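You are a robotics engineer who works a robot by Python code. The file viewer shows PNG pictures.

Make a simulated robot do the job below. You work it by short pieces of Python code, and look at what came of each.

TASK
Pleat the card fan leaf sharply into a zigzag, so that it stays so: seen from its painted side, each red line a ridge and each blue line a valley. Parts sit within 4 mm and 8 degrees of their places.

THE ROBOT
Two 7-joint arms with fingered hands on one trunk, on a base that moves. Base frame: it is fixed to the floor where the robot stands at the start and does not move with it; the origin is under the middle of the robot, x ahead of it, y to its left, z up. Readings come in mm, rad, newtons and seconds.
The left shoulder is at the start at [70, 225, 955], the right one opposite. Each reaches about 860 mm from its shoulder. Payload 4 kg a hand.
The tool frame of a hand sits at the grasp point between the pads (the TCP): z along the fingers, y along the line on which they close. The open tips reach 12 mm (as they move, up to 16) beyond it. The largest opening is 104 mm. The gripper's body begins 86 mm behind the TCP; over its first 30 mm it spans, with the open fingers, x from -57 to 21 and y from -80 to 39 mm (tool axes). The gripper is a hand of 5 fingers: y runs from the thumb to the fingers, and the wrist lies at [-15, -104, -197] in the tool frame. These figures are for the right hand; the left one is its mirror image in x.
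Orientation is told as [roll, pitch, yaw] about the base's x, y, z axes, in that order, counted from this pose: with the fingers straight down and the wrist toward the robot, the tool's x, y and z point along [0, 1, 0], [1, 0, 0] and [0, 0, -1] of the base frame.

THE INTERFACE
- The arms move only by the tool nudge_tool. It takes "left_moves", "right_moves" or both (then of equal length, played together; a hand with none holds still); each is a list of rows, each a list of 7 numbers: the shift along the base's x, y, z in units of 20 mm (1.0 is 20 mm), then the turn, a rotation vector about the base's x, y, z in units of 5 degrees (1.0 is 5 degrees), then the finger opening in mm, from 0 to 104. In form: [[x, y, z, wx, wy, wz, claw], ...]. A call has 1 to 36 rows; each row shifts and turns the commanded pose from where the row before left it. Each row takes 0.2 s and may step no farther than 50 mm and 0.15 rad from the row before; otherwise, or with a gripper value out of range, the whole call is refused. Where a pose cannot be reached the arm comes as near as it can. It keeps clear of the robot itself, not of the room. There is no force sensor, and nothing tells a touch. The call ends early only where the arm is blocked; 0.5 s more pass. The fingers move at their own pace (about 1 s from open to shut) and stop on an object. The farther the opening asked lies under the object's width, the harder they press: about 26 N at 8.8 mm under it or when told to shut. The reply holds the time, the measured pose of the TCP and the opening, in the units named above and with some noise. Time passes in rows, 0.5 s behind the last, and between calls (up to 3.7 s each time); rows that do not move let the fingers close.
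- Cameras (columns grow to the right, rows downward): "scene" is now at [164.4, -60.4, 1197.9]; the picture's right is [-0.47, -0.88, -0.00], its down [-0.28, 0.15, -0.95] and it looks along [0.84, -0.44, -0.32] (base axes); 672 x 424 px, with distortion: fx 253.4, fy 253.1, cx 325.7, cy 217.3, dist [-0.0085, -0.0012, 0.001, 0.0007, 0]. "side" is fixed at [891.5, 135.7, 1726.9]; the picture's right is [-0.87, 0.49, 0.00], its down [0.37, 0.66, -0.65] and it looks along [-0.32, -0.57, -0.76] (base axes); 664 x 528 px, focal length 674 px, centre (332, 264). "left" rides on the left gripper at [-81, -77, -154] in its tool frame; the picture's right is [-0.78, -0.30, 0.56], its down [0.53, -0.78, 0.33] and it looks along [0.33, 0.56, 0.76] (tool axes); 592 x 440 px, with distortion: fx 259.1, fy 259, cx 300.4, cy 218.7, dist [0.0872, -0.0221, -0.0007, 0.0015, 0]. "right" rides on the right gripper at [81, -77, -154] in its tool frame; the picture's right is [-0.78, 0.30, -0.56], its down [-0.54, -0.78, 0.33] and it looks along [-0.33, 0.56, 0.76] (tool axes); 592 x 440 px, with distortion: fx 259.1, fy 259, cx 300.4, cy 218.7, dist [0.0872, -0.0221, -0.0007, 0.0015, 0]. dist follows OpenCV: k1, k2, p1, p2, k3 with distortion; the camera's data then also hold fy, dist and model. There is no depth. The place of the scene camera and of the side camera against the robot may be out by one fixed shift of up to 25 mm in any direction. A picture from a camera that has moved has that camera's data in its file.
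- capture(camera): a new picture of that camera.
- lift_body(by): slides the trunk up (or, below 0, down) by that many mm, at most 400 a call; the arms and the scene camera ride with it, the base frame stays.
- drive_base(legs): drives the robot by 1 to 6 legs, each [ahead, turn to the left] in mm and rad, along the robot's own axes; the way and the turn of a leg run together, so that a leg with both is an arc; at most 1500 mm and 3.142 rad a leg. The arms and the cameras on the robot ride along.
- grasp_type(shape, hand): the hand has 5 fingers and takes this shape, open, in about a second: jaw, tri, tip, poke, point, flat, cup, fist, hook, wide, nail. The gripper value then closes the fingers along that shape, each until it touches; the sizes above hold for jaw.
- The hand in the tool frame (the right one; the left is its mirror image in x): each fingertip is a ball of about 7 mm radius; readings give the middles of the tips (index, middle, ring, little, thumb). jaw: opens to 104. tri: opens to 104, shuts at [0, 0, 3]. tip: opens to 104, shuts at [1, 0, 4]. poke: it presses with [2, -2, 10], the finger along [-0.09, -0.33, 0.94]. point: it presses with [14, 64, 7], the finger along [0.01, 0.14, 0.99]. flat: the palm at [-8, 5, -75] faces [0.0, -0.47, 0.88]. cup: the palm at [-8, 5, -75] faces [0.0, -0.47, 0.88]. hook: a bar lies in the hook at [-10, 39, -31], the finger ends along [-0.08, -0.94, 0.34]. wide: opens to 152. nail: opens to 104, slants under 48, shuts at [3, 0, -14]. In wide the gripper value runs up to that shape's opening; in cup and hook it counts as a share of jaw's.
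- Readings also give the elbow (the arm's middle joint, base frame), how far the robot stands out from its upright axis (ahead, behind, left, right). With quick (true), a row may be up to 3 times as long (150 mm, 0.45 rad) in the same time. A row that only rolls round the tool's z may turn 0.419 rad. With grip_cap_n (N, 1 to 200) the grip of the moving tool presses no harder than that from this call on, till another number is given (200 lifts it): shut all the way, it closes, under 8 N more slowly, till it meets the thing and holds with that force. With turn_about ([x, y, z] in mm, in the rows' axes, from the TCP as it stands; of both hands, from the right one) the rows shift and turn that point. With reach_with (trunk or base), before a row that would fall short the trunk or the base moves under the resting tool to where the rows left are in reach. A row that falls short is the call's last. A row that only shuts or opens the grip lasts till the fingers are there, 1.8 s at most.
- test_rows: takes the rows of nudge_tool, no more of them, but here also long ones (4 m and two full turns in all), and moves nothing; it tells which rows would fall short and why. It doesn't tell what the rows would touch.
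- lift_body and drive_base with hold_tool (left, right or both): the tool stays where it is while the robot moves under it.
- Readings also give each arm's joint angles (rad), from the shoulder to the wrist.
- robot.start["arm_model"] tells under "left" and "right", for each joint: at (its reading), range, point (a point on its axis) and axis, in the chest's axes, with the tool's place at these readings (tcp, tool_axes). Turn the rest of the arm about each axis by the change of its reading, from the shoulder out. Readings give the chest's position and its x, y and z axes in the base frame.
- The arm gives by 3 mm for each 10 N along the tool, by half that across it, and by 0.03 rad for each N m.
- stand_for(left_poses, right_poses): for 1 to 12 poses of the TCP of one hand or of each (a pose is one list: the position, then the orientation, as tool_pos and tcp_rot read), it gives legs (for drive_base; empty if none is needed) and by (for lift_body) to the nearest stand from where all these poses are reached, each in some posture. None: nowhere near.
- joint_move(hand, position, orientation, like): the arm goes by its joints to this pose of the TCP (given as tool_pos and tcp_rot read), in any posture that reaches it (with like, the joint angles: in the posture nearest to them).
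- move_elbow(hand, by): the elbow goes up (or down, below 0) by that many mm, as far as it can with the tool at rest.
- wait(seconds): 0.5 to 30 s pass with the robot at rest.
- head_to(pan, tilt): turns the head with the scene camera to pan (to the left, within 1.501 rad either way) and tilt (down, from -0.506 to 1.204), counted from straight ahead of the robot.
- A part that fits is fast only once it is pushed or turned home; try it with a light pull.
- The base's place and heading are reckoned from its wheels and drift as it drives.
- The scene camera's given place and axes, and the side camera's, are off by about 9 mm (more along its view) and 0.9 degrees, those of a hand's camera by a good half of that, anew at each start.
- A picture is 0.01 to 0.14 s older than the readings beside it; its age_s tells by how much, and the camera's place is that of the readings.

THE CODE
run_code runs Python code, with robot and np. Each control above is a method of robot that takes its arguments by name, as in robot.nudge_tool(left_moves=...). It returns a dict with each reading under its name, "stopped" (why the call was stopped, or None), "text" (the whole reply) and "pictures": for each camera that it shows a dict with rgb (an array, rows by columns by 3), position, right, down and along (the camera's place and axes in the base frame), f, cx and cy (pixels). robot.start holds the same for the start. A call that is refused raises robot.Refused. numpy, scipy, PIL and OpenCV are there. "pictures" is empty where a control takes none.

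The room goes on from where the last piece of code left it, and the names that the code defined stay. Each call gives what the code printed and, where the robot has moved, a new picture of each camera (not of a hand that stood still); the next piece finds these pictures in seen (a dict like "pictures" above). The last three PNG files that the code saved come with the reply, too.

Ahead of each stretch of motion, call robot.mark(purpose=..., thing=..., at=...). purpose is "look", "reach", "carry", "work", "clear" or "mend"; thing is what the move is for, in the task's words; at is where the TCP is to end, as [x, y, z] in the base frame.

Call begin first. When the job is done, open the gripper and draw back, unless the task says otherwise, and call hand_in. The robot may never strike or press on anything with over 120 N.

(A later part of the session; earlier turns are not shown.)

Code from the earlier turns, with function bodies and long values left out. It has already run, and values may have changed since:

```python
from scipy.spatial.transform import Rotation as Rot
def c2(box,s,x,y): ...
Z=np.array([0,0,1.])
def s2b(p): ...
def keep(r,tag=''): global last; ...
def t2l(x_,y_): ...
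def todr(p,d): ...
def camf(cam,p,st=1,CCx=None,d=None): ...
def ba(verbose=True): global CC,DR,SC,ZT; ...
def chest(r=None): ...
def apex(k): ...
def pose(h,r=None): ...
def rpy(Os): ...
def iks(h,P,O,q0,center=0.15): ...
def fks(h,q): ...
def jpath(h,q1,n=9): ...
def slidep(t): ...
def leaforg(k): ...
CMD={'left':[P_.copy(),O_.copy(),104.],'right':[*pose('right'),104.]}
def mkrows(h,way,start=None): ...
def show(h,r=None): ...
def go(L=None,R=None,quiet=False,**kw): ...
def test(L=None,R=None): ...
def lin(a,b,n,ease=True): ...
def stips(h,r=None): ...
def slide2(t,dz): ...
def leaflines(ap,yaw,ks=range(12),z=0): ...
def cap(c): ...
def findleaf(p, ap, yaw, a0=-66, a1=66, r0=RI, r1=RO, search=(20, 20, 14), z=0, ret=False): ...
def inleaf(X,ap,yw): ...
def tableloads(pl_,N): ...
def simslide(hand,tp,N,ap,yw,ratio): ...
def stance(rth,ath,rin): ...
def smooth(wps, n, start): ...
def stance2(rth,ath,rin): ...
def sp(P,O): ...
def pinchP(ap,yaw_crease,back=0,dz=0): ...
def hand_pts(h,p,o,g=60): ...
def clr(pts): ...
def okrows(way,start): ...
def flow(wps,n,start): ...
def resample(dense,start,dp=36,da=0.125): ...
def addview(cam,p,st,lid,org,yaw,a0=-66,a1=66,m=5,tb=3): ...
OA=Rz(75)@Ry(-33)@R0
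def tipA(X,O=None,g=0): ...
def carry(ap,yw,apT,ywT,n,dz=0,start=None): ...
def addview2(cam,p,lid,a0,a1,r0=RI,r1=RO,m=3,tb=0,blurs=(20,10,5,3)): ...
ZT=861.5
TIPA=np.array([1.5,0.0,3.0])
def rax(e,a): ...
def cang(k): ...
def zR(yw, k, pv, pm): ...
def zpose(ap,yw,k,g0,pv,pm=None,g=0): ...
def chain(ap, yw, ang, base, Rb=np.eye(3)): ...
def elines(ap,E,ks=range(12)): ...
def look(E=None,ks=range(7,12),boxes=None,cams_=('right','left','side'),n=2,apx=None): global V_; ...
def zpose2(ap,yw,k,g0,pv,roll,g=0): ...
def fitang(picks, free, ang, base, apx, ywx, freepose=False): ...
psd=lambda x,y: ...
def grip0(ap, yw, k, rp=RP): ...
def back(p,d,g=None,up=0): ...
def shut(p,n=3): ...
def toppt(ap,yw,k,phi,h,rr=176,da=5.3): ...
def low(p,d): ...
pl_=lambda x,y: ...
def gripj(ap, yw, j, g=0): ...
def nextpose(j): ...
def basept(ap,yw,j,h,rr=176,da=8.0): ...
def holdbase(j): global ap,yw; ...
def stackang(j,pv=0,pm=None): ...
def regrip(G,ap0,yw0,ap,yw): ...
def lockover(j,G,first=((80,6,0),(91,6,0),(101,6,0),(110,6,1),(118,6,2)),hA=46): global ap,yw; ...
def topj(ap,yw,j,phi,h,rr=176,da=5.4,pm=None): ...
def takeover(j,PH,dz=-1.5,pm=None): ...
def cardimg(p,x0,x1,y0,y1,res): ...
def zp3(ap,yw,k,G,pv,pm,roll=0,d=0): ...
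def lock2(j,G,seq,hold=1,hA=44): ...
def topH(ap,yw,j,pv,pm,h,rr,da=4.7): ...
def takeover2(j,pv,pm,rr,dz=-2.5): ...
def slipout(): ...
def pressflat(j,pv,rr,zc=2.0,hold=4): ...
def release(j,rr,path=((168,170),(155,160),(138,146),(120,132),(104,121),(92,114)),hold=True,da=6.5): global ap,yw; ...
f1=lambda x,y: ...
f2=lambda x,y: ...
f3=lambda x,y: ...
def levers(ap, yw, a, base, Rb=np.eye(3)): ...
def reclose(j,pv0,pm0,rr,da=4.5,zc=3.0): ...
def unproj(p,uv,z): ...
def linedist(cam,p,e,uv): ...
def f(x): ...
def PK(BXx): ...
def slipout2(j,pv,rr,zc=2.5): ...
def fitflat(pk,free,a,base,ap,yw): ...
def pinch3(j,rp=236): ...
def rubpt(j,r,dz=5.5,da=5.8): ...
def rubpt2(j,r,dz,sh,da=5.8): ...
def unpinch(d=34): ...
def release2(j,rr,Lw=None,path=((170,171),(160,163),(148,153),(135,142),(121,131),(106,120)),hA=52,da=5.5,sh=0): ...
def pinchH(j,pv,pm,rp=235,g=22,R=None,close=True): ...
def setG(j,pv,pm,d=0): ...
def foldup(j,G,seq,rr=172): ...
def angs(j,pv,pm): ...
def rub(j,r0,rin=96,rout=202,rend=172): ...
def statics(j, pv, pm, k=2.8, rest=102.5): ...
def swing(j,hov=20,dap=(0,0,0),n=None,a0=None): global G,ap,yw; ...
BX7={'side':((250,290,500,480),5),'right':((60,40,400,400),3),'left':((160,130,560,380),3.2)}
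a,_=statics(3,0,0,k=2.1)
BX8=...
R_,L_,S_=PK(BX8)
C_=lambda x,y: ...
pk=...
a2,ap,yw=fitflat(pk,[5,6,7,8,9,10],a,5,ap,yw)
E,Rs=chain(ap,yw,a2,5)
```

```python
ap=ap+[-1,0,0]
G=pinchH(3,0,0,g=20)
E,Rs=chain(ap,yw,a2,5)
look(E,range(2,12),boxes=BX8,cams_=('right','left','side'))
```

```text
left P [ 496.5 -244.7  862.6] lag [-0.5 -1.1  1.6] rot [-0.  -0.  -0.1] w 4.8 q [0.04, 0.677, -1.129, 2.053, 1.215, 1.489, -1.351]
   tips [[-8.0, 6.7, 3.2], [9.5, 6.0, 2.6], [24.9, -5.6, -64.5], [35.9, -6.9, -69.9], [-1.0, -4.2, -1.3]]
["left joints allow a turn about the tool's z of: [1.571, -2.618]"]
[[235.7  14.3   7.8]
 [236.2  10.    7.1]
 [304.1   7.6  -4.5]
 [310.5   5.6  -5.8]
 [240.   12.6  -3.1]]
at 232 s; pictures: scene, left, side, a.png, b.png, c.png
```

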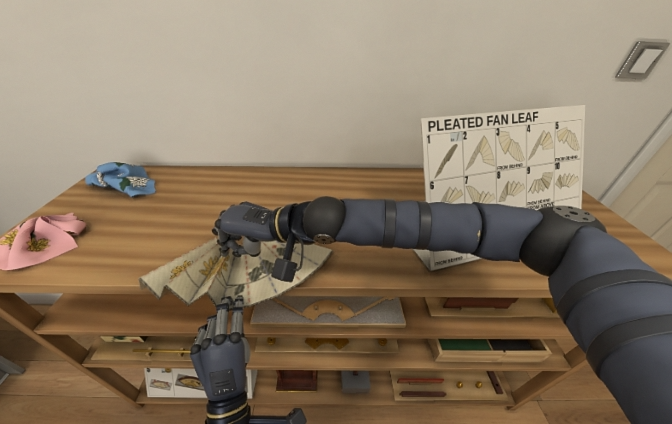

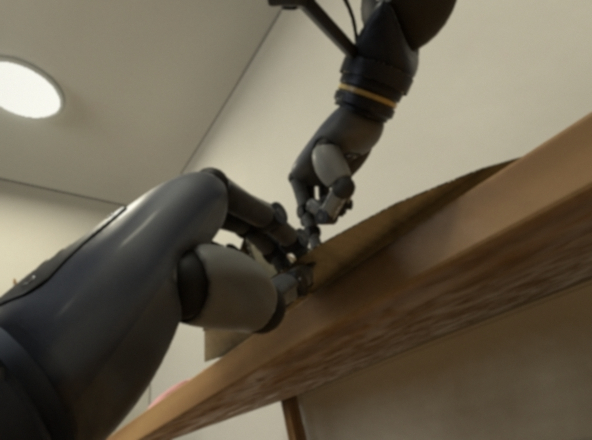

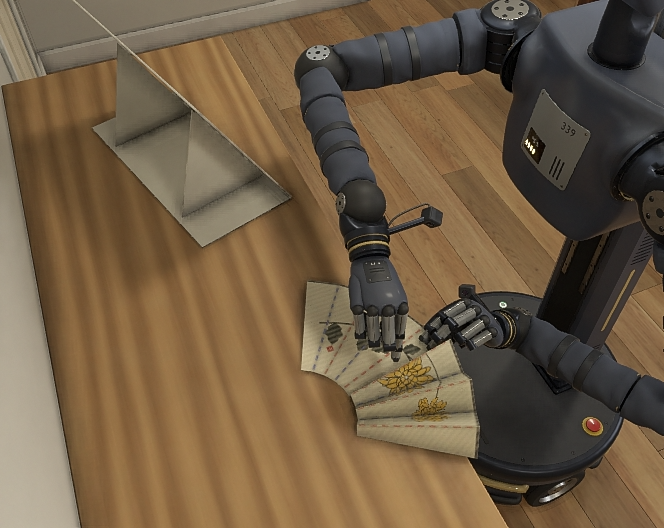

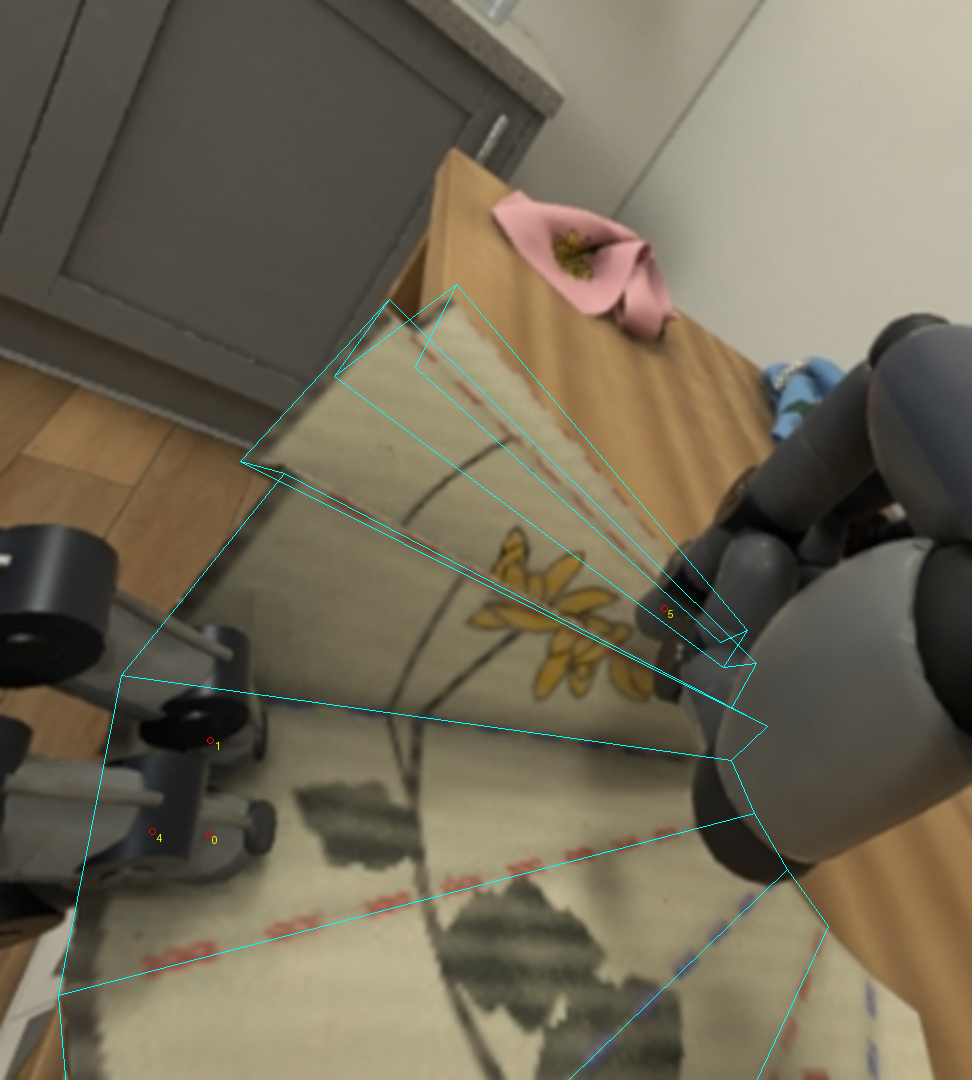

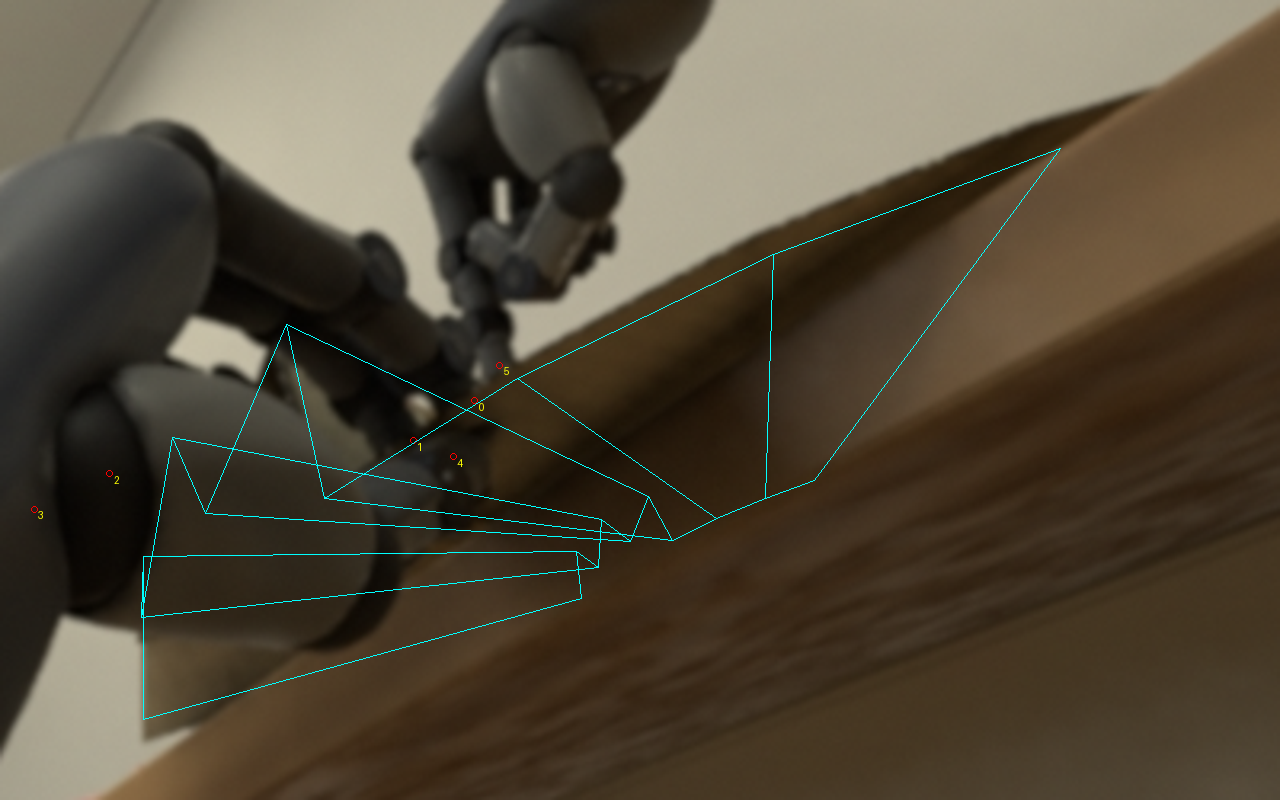

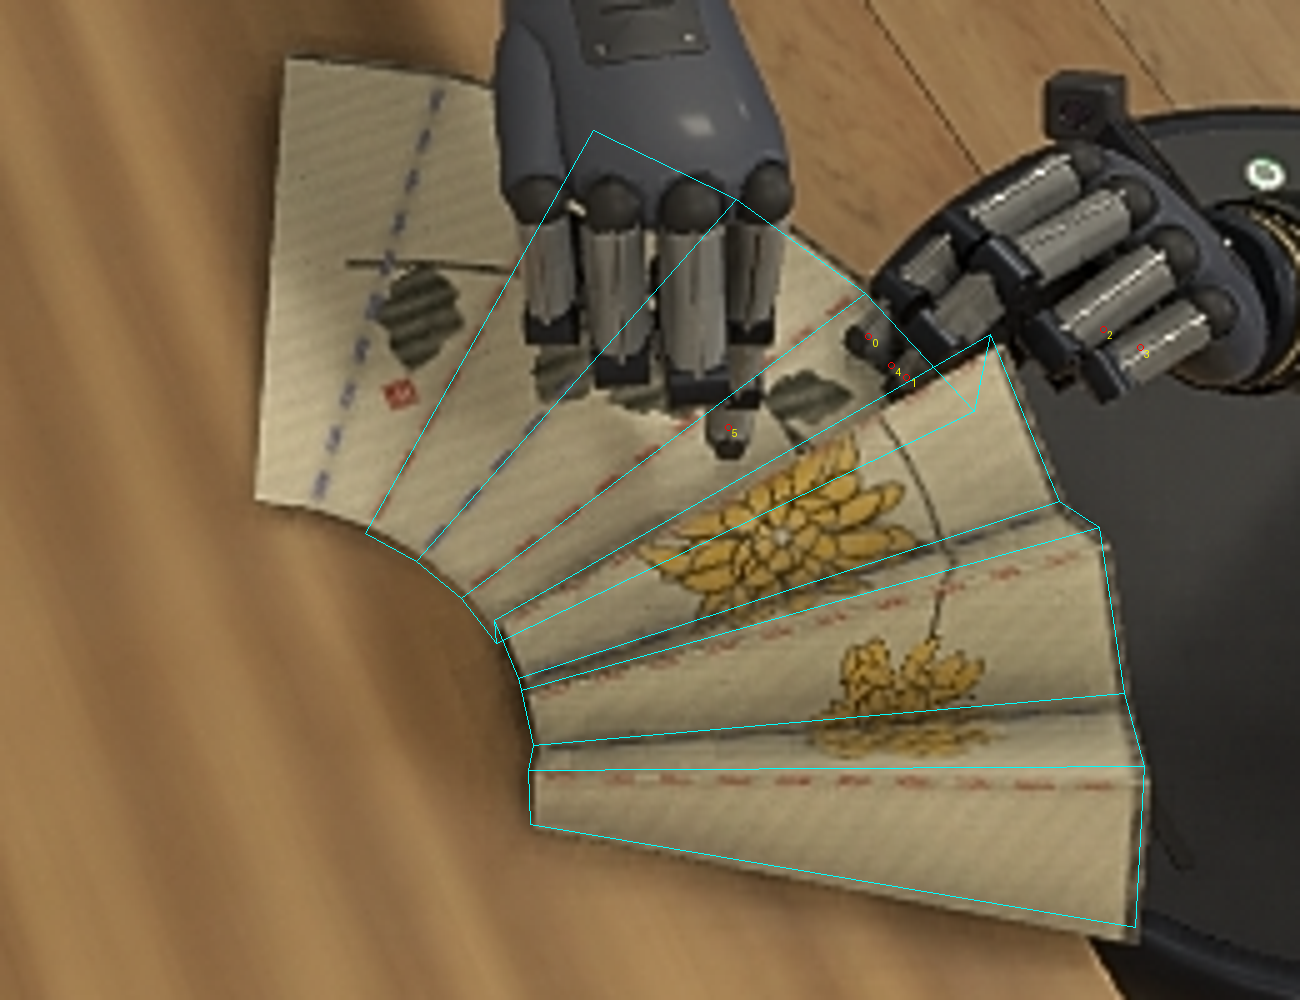

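```python
G=setG(3,0,0)
def swing2(j,hov=20,dap=(0,0,0),n=None):
    global ap,yw,G
    apT,ywT=nextpose(j);apT=apT+np.array(dap,float)
    n=n or int(np.ceil(abs(ywT-yw)/5.0))+1
    Lw=carry(ap,yw,apT,ywT,n)
    r0=CMD['right'];xb=basept(apT,ywT,j,0,rr=172,da=8.2);x0=r0[0]+OA@TIPA
    Rw=[r0]+flow([tipA(np.r_[xb[:2]*0.8+x0[:2]*0.2,x0[2]-10],g=104),tipA(xb+Z*hov,g=104)],n-1,r0)
    robot.mark(purpose="carry",thing="fan leaf",at=s2b(Lw[-1][0]).round(0).tolist())
    go(L=Lw,R=Rw);G=regrip(G,ap,yw,apT,ywT);ap,yw=apT,ywT
swing2(3,hov=22,dap=(2,0,0))
E,Rs=chain(ap,yw,a2,3)
BX9={'side':((270,280,510,520),4.5),'right':((60,40,420,440),2.7),'left':((160,110,590,380),3),'scene':((100,200,330,330),5.5)}
look(E,range(0,12),boxes=BX9,cams_=('right','left','side'))
```

```text
G [[238.   12.1  -0.5]] [[238.   12.1  -0.5]] [0. 0. 0.]
left P [ 507.7 -135.   862.2] lag [-0.4 -0.2  1.2] rot [ 0.2  0.1 -0.2] w 4.9 q [0.087, 1.229, -1.122, 1.99, 1.196, 1.442, -0.546]
   tips [[-8.0, 6.7, 3.2], [9.5, 6.0, 2.6], [25.5, -3.9, -66.0], [36.7, -5.2, -70.7], [-1.0, -4.2, -1.3]]
right P [ 567.3 -230.4  885.5] lag [-1.4  2.  -0.5] rot [ 0.1 -0.  -0.1] w 0.0 q [1.367, 0.347, -1.606, 1.759, 1.012, -0.3, 0.374]
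   tips [[3.5, -1.9, 1.9], [-8.9, -4.0, -46.4], [-24.0, -7.1, -54.7], [-37.3, -8.5, -61.3], [5.8, -3.3, -41.0]]
["left joints allow a turn about the tool's z of: [2.269, -1.92]", "right joints allow a turn about the tool's z of: [1.745, 0.0]"]
at 234 s; pictures: scene, right, left, side, a.png, b.png, c.png
```

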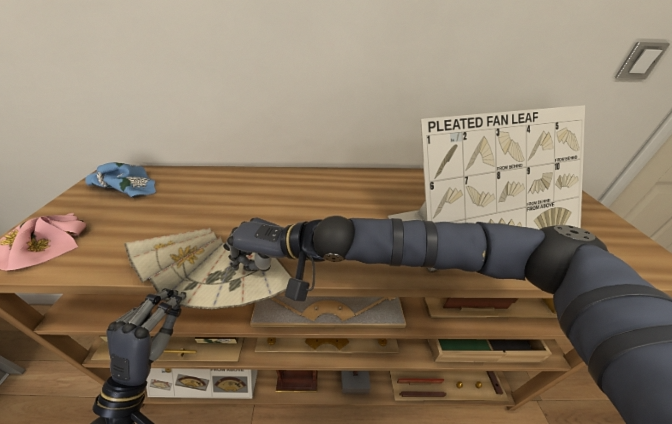

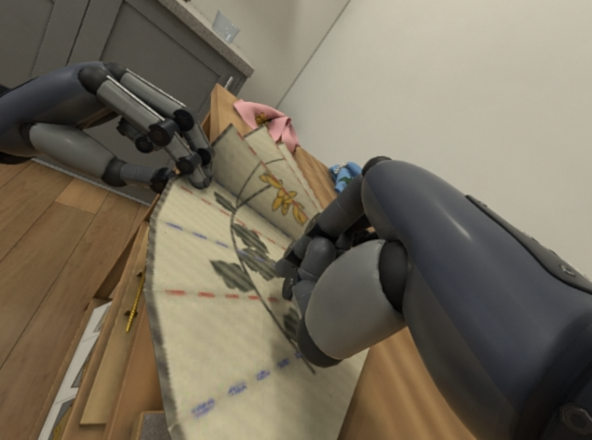

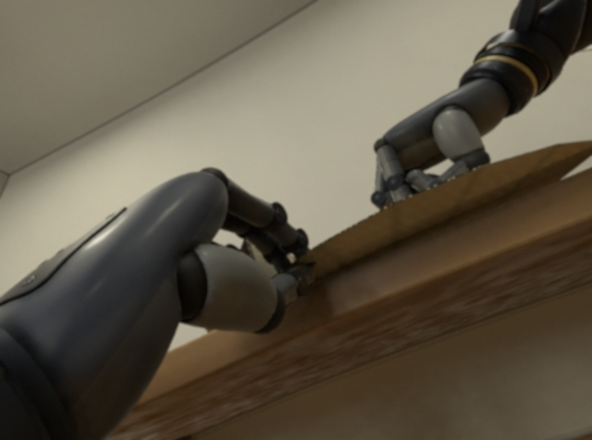

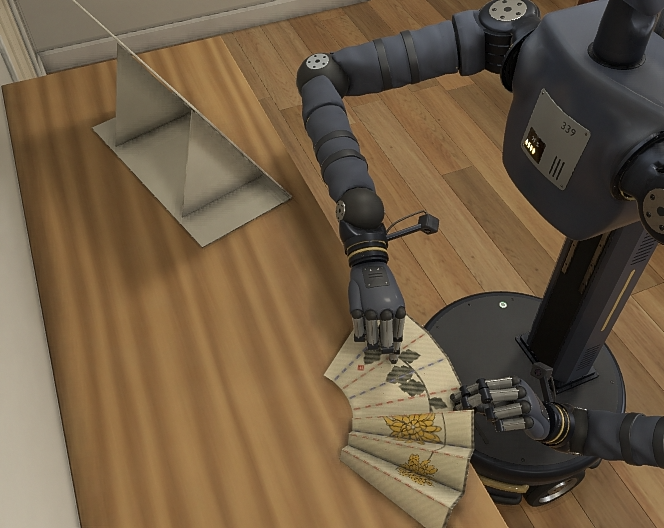

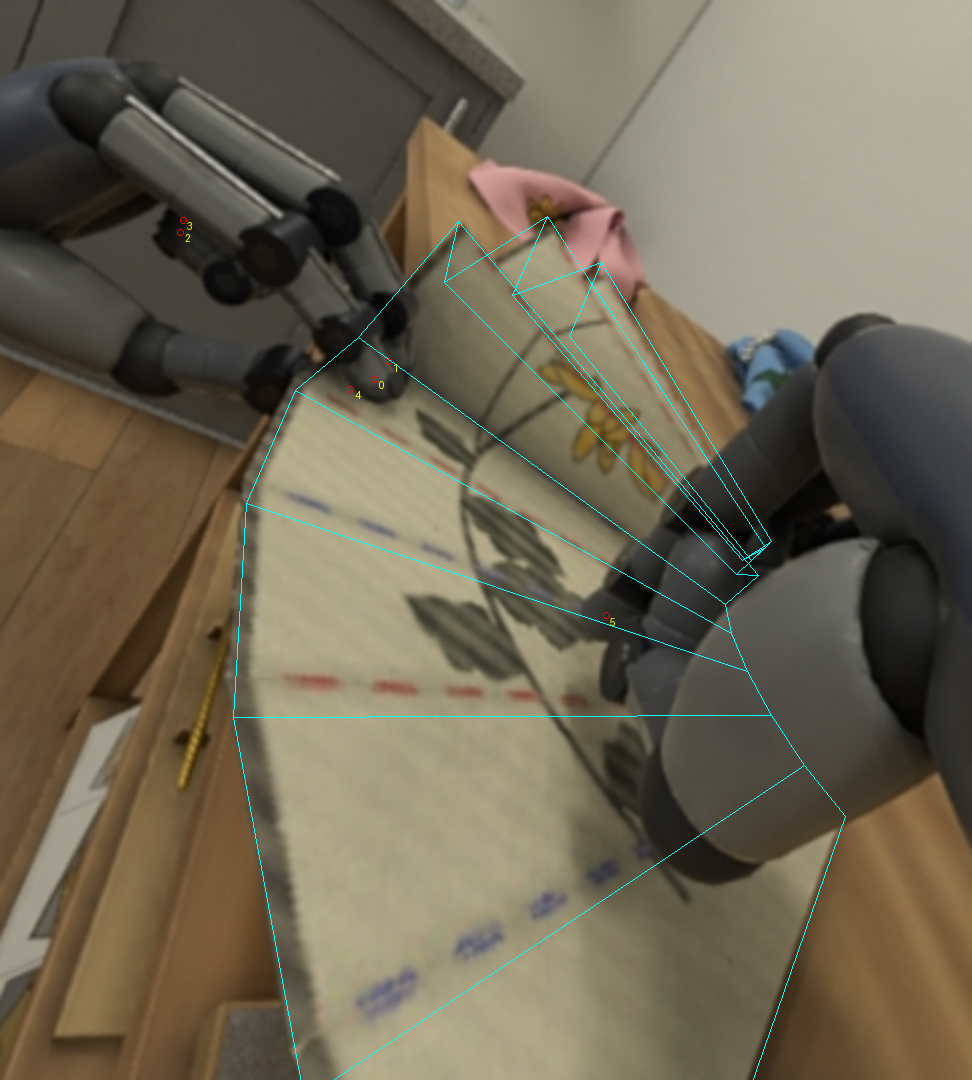

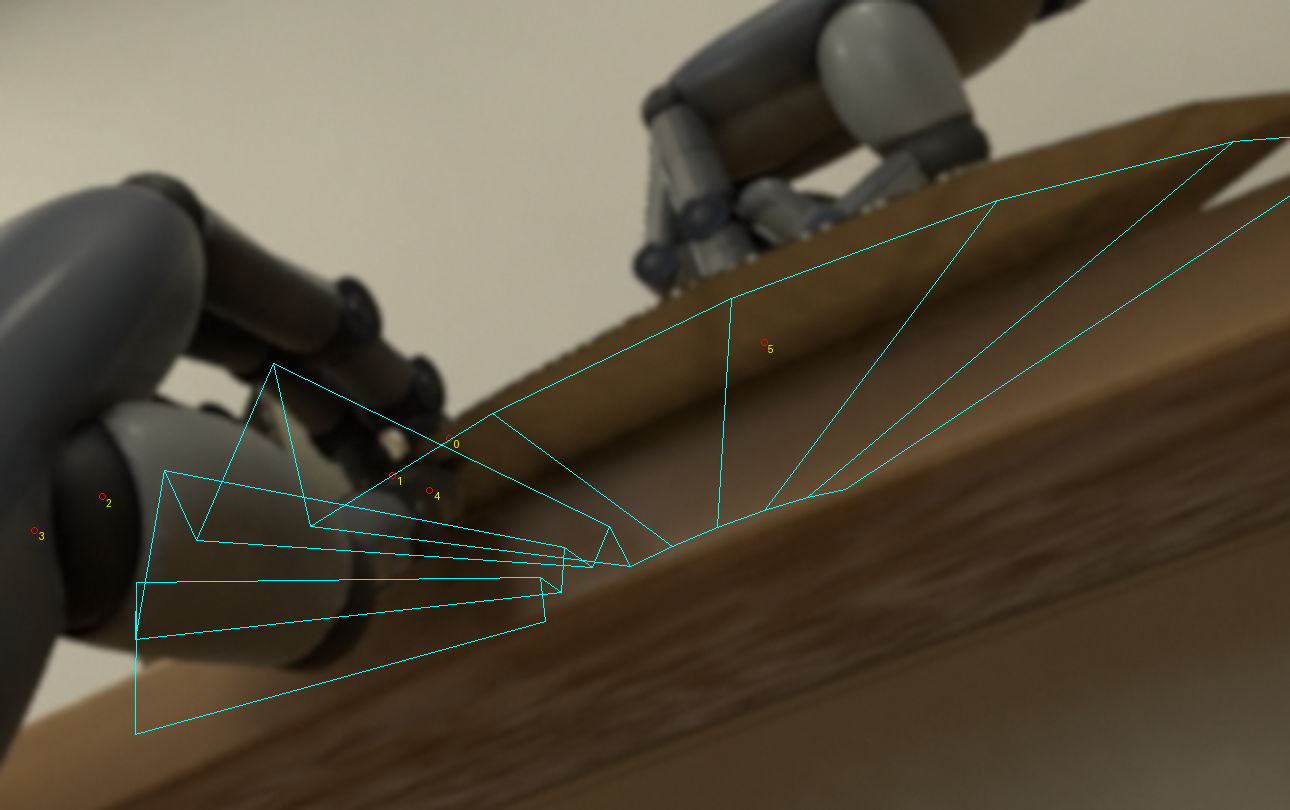

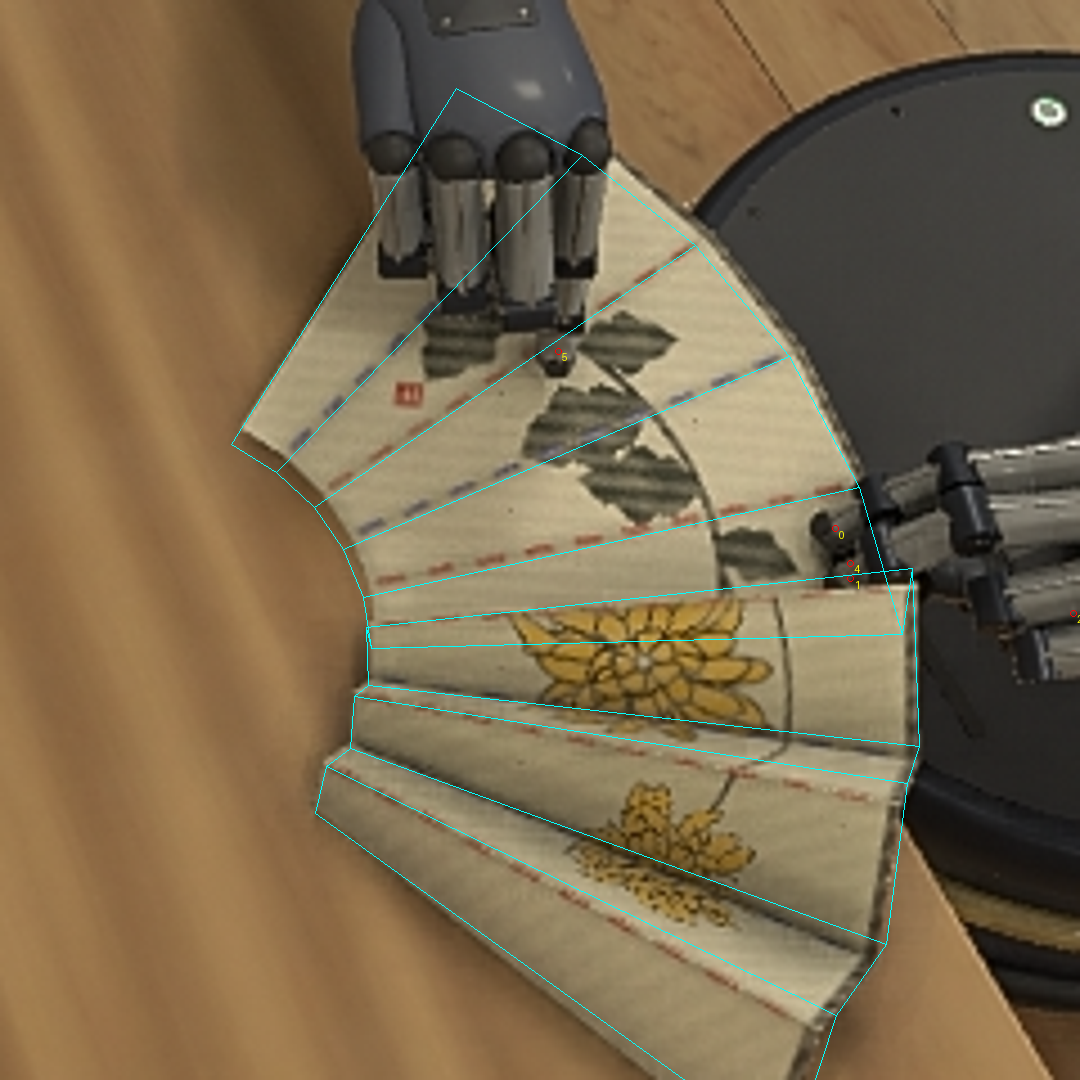

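```python
R_,L_,S_=PK(BX9)
pk=[(V_['right'],3,250,R_(243,482)),(V_['right'],2,250,R_(230,678)),(V_['right'],1,250,R_(297,1058)),(V_['right'],4,250,R_(291,385)),(V_['right'],6,250,R_(457,222)),
(V_['side'],0,85,S_(243,430)),(V_['side'],4,85,S_(367,585)),(V_['side'],6,250,S_(918,583)),(V_['side'],2,250,S_(706,231)),(V_['side'],3,250,S_(794,349)),(V_['side'],11,85,S_(316,811)),
(V_['left'],1,250,L_(1196,100))]
a3_,p2,Rb=fitang(pk,[5],a2,3,ap,yw,freepose=np.array([.05,.05,.5,.1,.1,.1]));print(p2,np.degrees(Rot.from_matrix(Rb).as_rotvec()))
```

```text
angles [83.2 -2.6 -3.9 -0.1 -2.8  0.9 -1.2] res [-0.4 -0.3 -0.6  0.9  1.2 -0.6  0.3 -1.3 -0.2  0.1 -1.1 -0.2 -0.1  0.6
 -0.3  0.3  0.5  0.5  1.2  0.2 -0.4 -0.5  1.8 -0.3]
[ 734.4382693  -203.93208137  861.36377344] [-2.82892291  0.89029948 -1.19797212]
at 234 s; pictures: none, as the robot has not moved
```

```python
ap=np.r_[p2[:2],ZT];yw=yw-1.2
G=setG(3,0,0,-2.0)
SEQ1=((7,7,0,0),(15,15,0.5,0),(25,25,1,0.5),(36,36,2,1),(47,47,3,1.5),(59,59,3,2),(70,70,3,2),(81,81,3,2.5),(91,91,3,2.5),(101,101,2.5,3),(109,109,2,3))
foldup(3,G,SEQ1)
a,_=statics(3,110,113,k=2.1);E,Rs=chain(ap,yw,a,3)
look(E,range(1,12),boxes=BX9,cams_=('right','left','side'))
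```

```text
G [[236.7  12.2  -2.5]] [[238.   12.1  -0.5]] [ 0.   1.2 -0. ]
left P [ 501.9 -200.8  904.2] lag [-0.  -1.4  1.7] rot [-0.1  0.1  0.1] w 5.5 q [0.091, 1.042, -1.127, 2.375, 1.553, 1.386, -1.258]
   tips [[-6.4, 5.9, 2.6], [9.8, 5.1, 1.8], [25.5, -3.9, -66.0], [36.7, -5.2, -70.7], [1.2, -4.2, -0.2]]
right P [ 564.1 -232.2  868.4] lag [-1.5  0.6  2.9] rot [ 0.2 -0.1 -0.1] w 0.0 q [1.316, 0.351, -1.606, 1.754, 0.967, -0.29, 0.367]
   tips [[1.6, 1.2, 2.8], [-8.9, -4.0, -46.4], [-24.0, -7.1, -54.7], [-37.3, -8.5, -61.3], [5.8, -3.3, -41.0]]
["left joints allow a turn about the tool's z of: [1.222, -1.745]", "right joints allow a turn about the tool's z of: [1.745, 0.0]"]
at 238 s; pictures: scene, right, left, side, a.png, b.png, c.png
```

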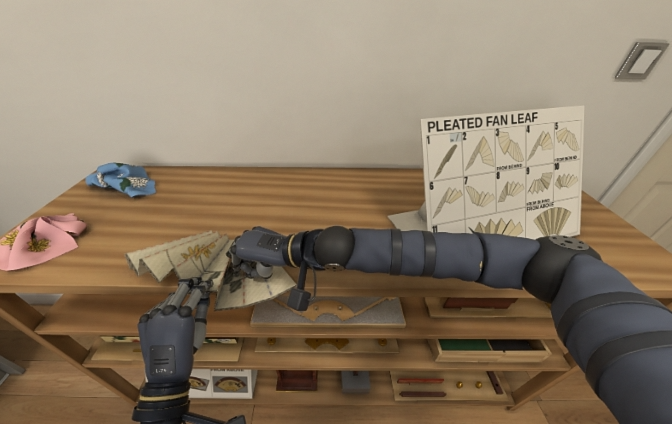

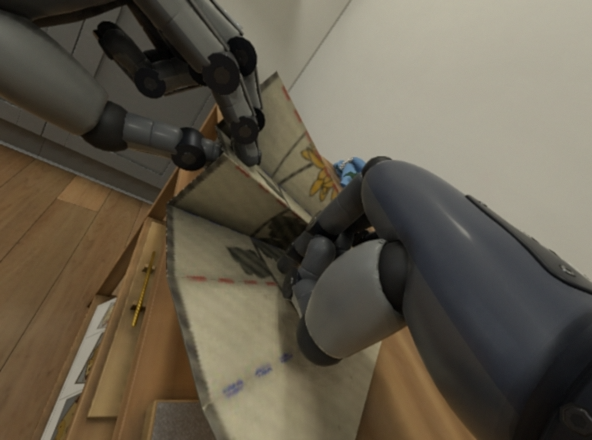

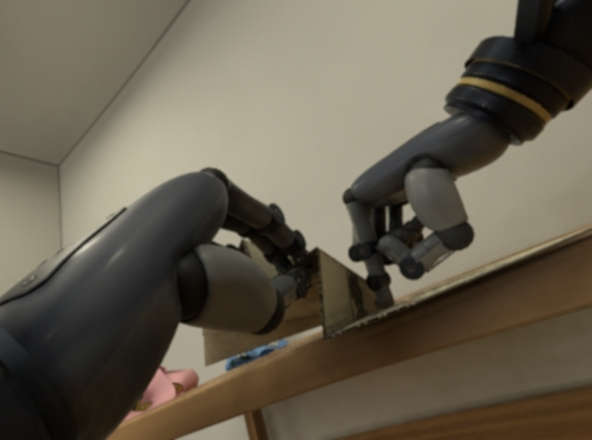

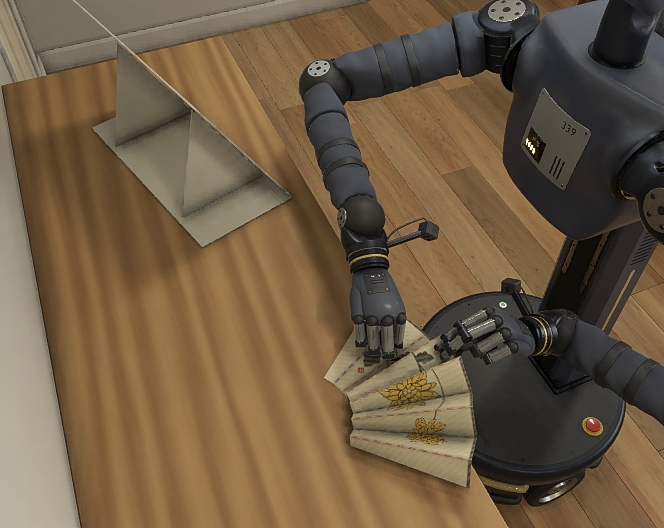

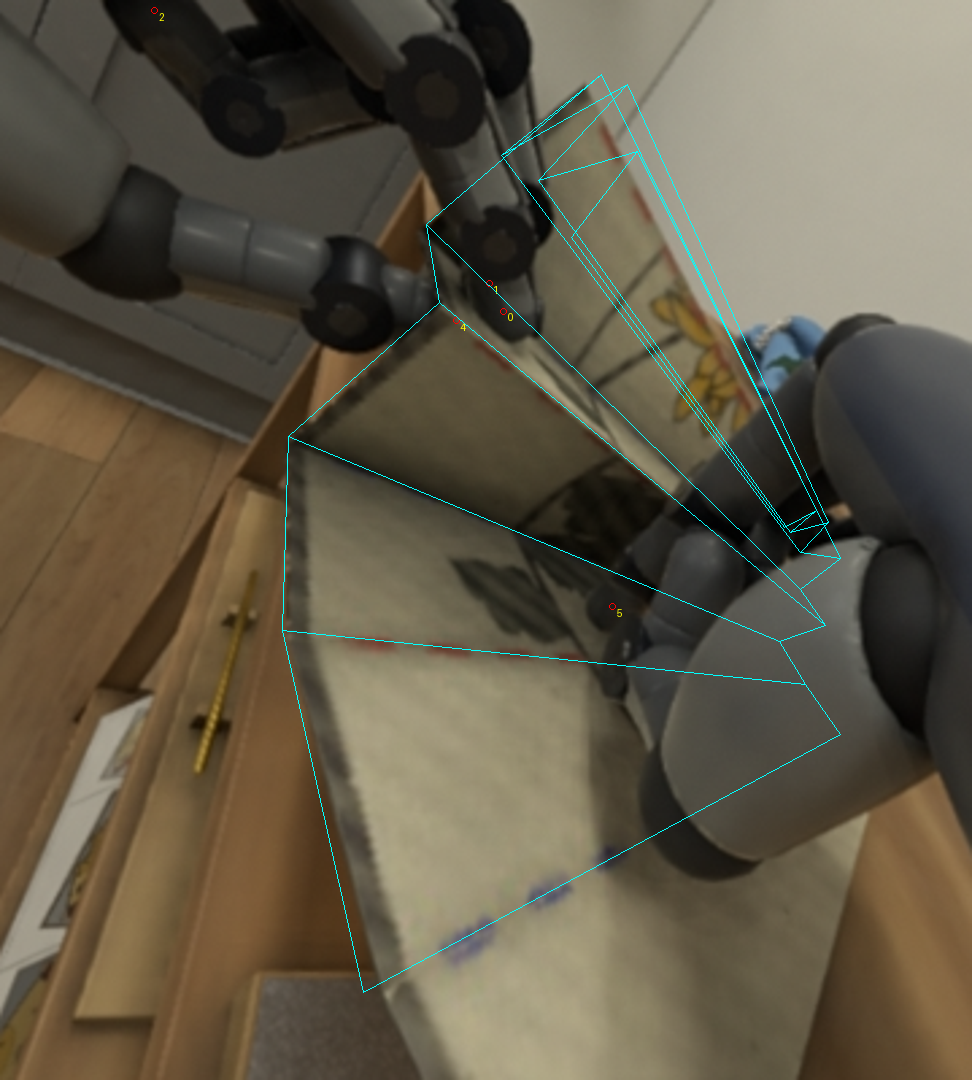

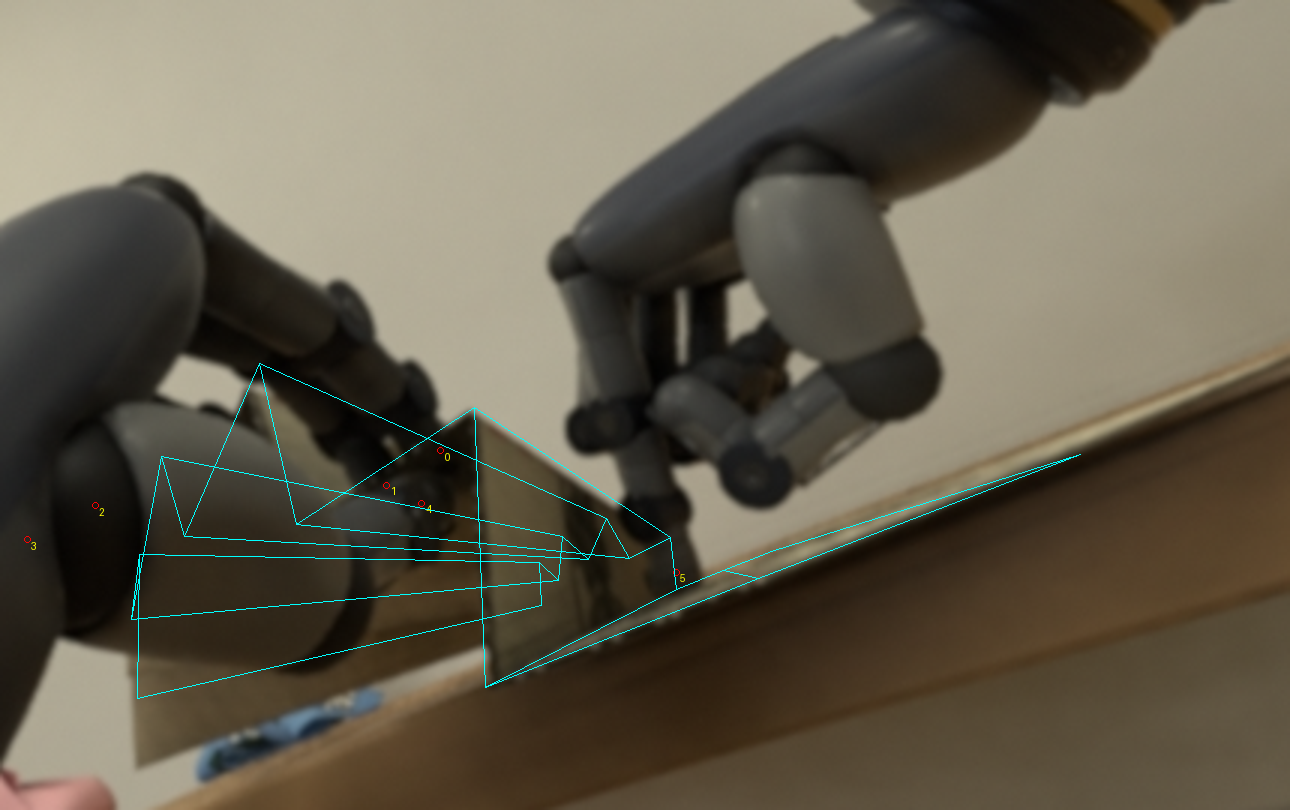

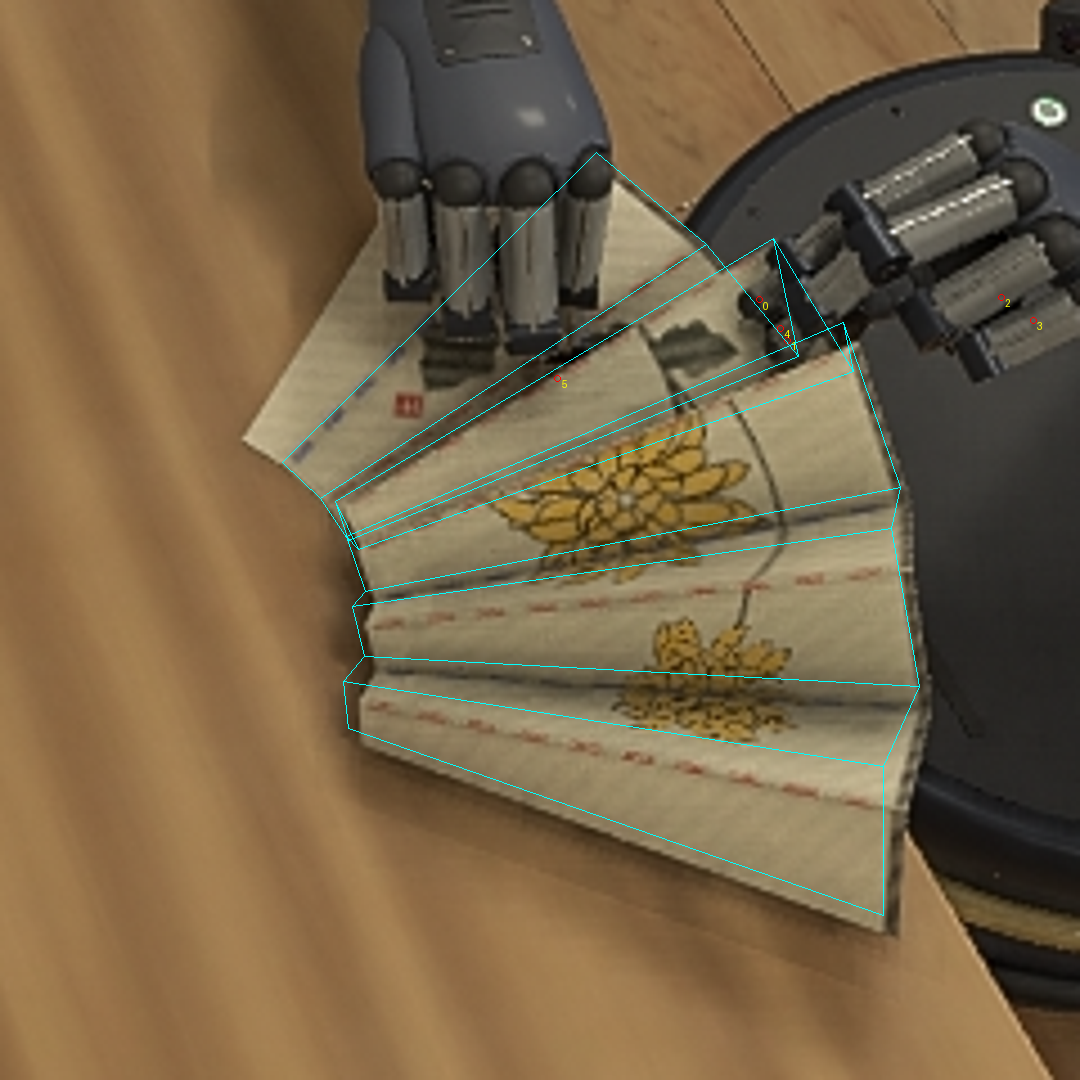

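```python
ap=ap+[0.7,1,0];yw+=0.2
G=setG(3,110,113,2.5)
lock2(3,G,((115,117,0,3),(121,122,0,3),(128,127,0,2.3),(134,132,0,1.4),(140,137,0,0.5)))
a,_=statics(3,137,135,k=2.3);E,Rs=chain(ap,yw,a,3)
look(E,range(1,12),boxes=BX9,cams_=('right','left','side'))
```

```text
G [[237.2  12.   -1.5]] [[238.   12.1  -0.5]] [0.3 0.8 1. ]
left P [ 500.4 -220.4  893.1] lag [-0.2 -0.2  0.5] rot [ 0.2 -0.1 -0.1] w 6.1 q [0.094, 0.92, -1.155, 2.302, 1.454, 1.388, -1.424]
   tips [[-6.0, 7.6, 2.8], [11.9, 5.8, 2.3], [25.5, -3.9, -66.0], [36.7, -5.2, -70.7], [1.2, -4.2, -0.2]]
right P [ 566.3 -247.3  909.9] lag [-1.2  1.4  0.4] rot [ 0.1  0.1 -0.1] w 0.0 q [1.433, 0.4, -1.614, 1.812, 1.087, -0.302, 0.36]
   tips [[1.6, 1.2, 2.8], [-8.9, -4.0, -46.4], [-24.0, -7.1, -54.7], [-37.3, -8.5, -61.3], [5.8, -3.3, -41.0]]
["left joints allow a turn about the tool's z of: [1.047, -2.443]", "right joints allow a turn about the tool's z of: [2.793, 0.0]"]
at 239 s; pictures: scene, right, left, side, a.png, b.png, c.png
```

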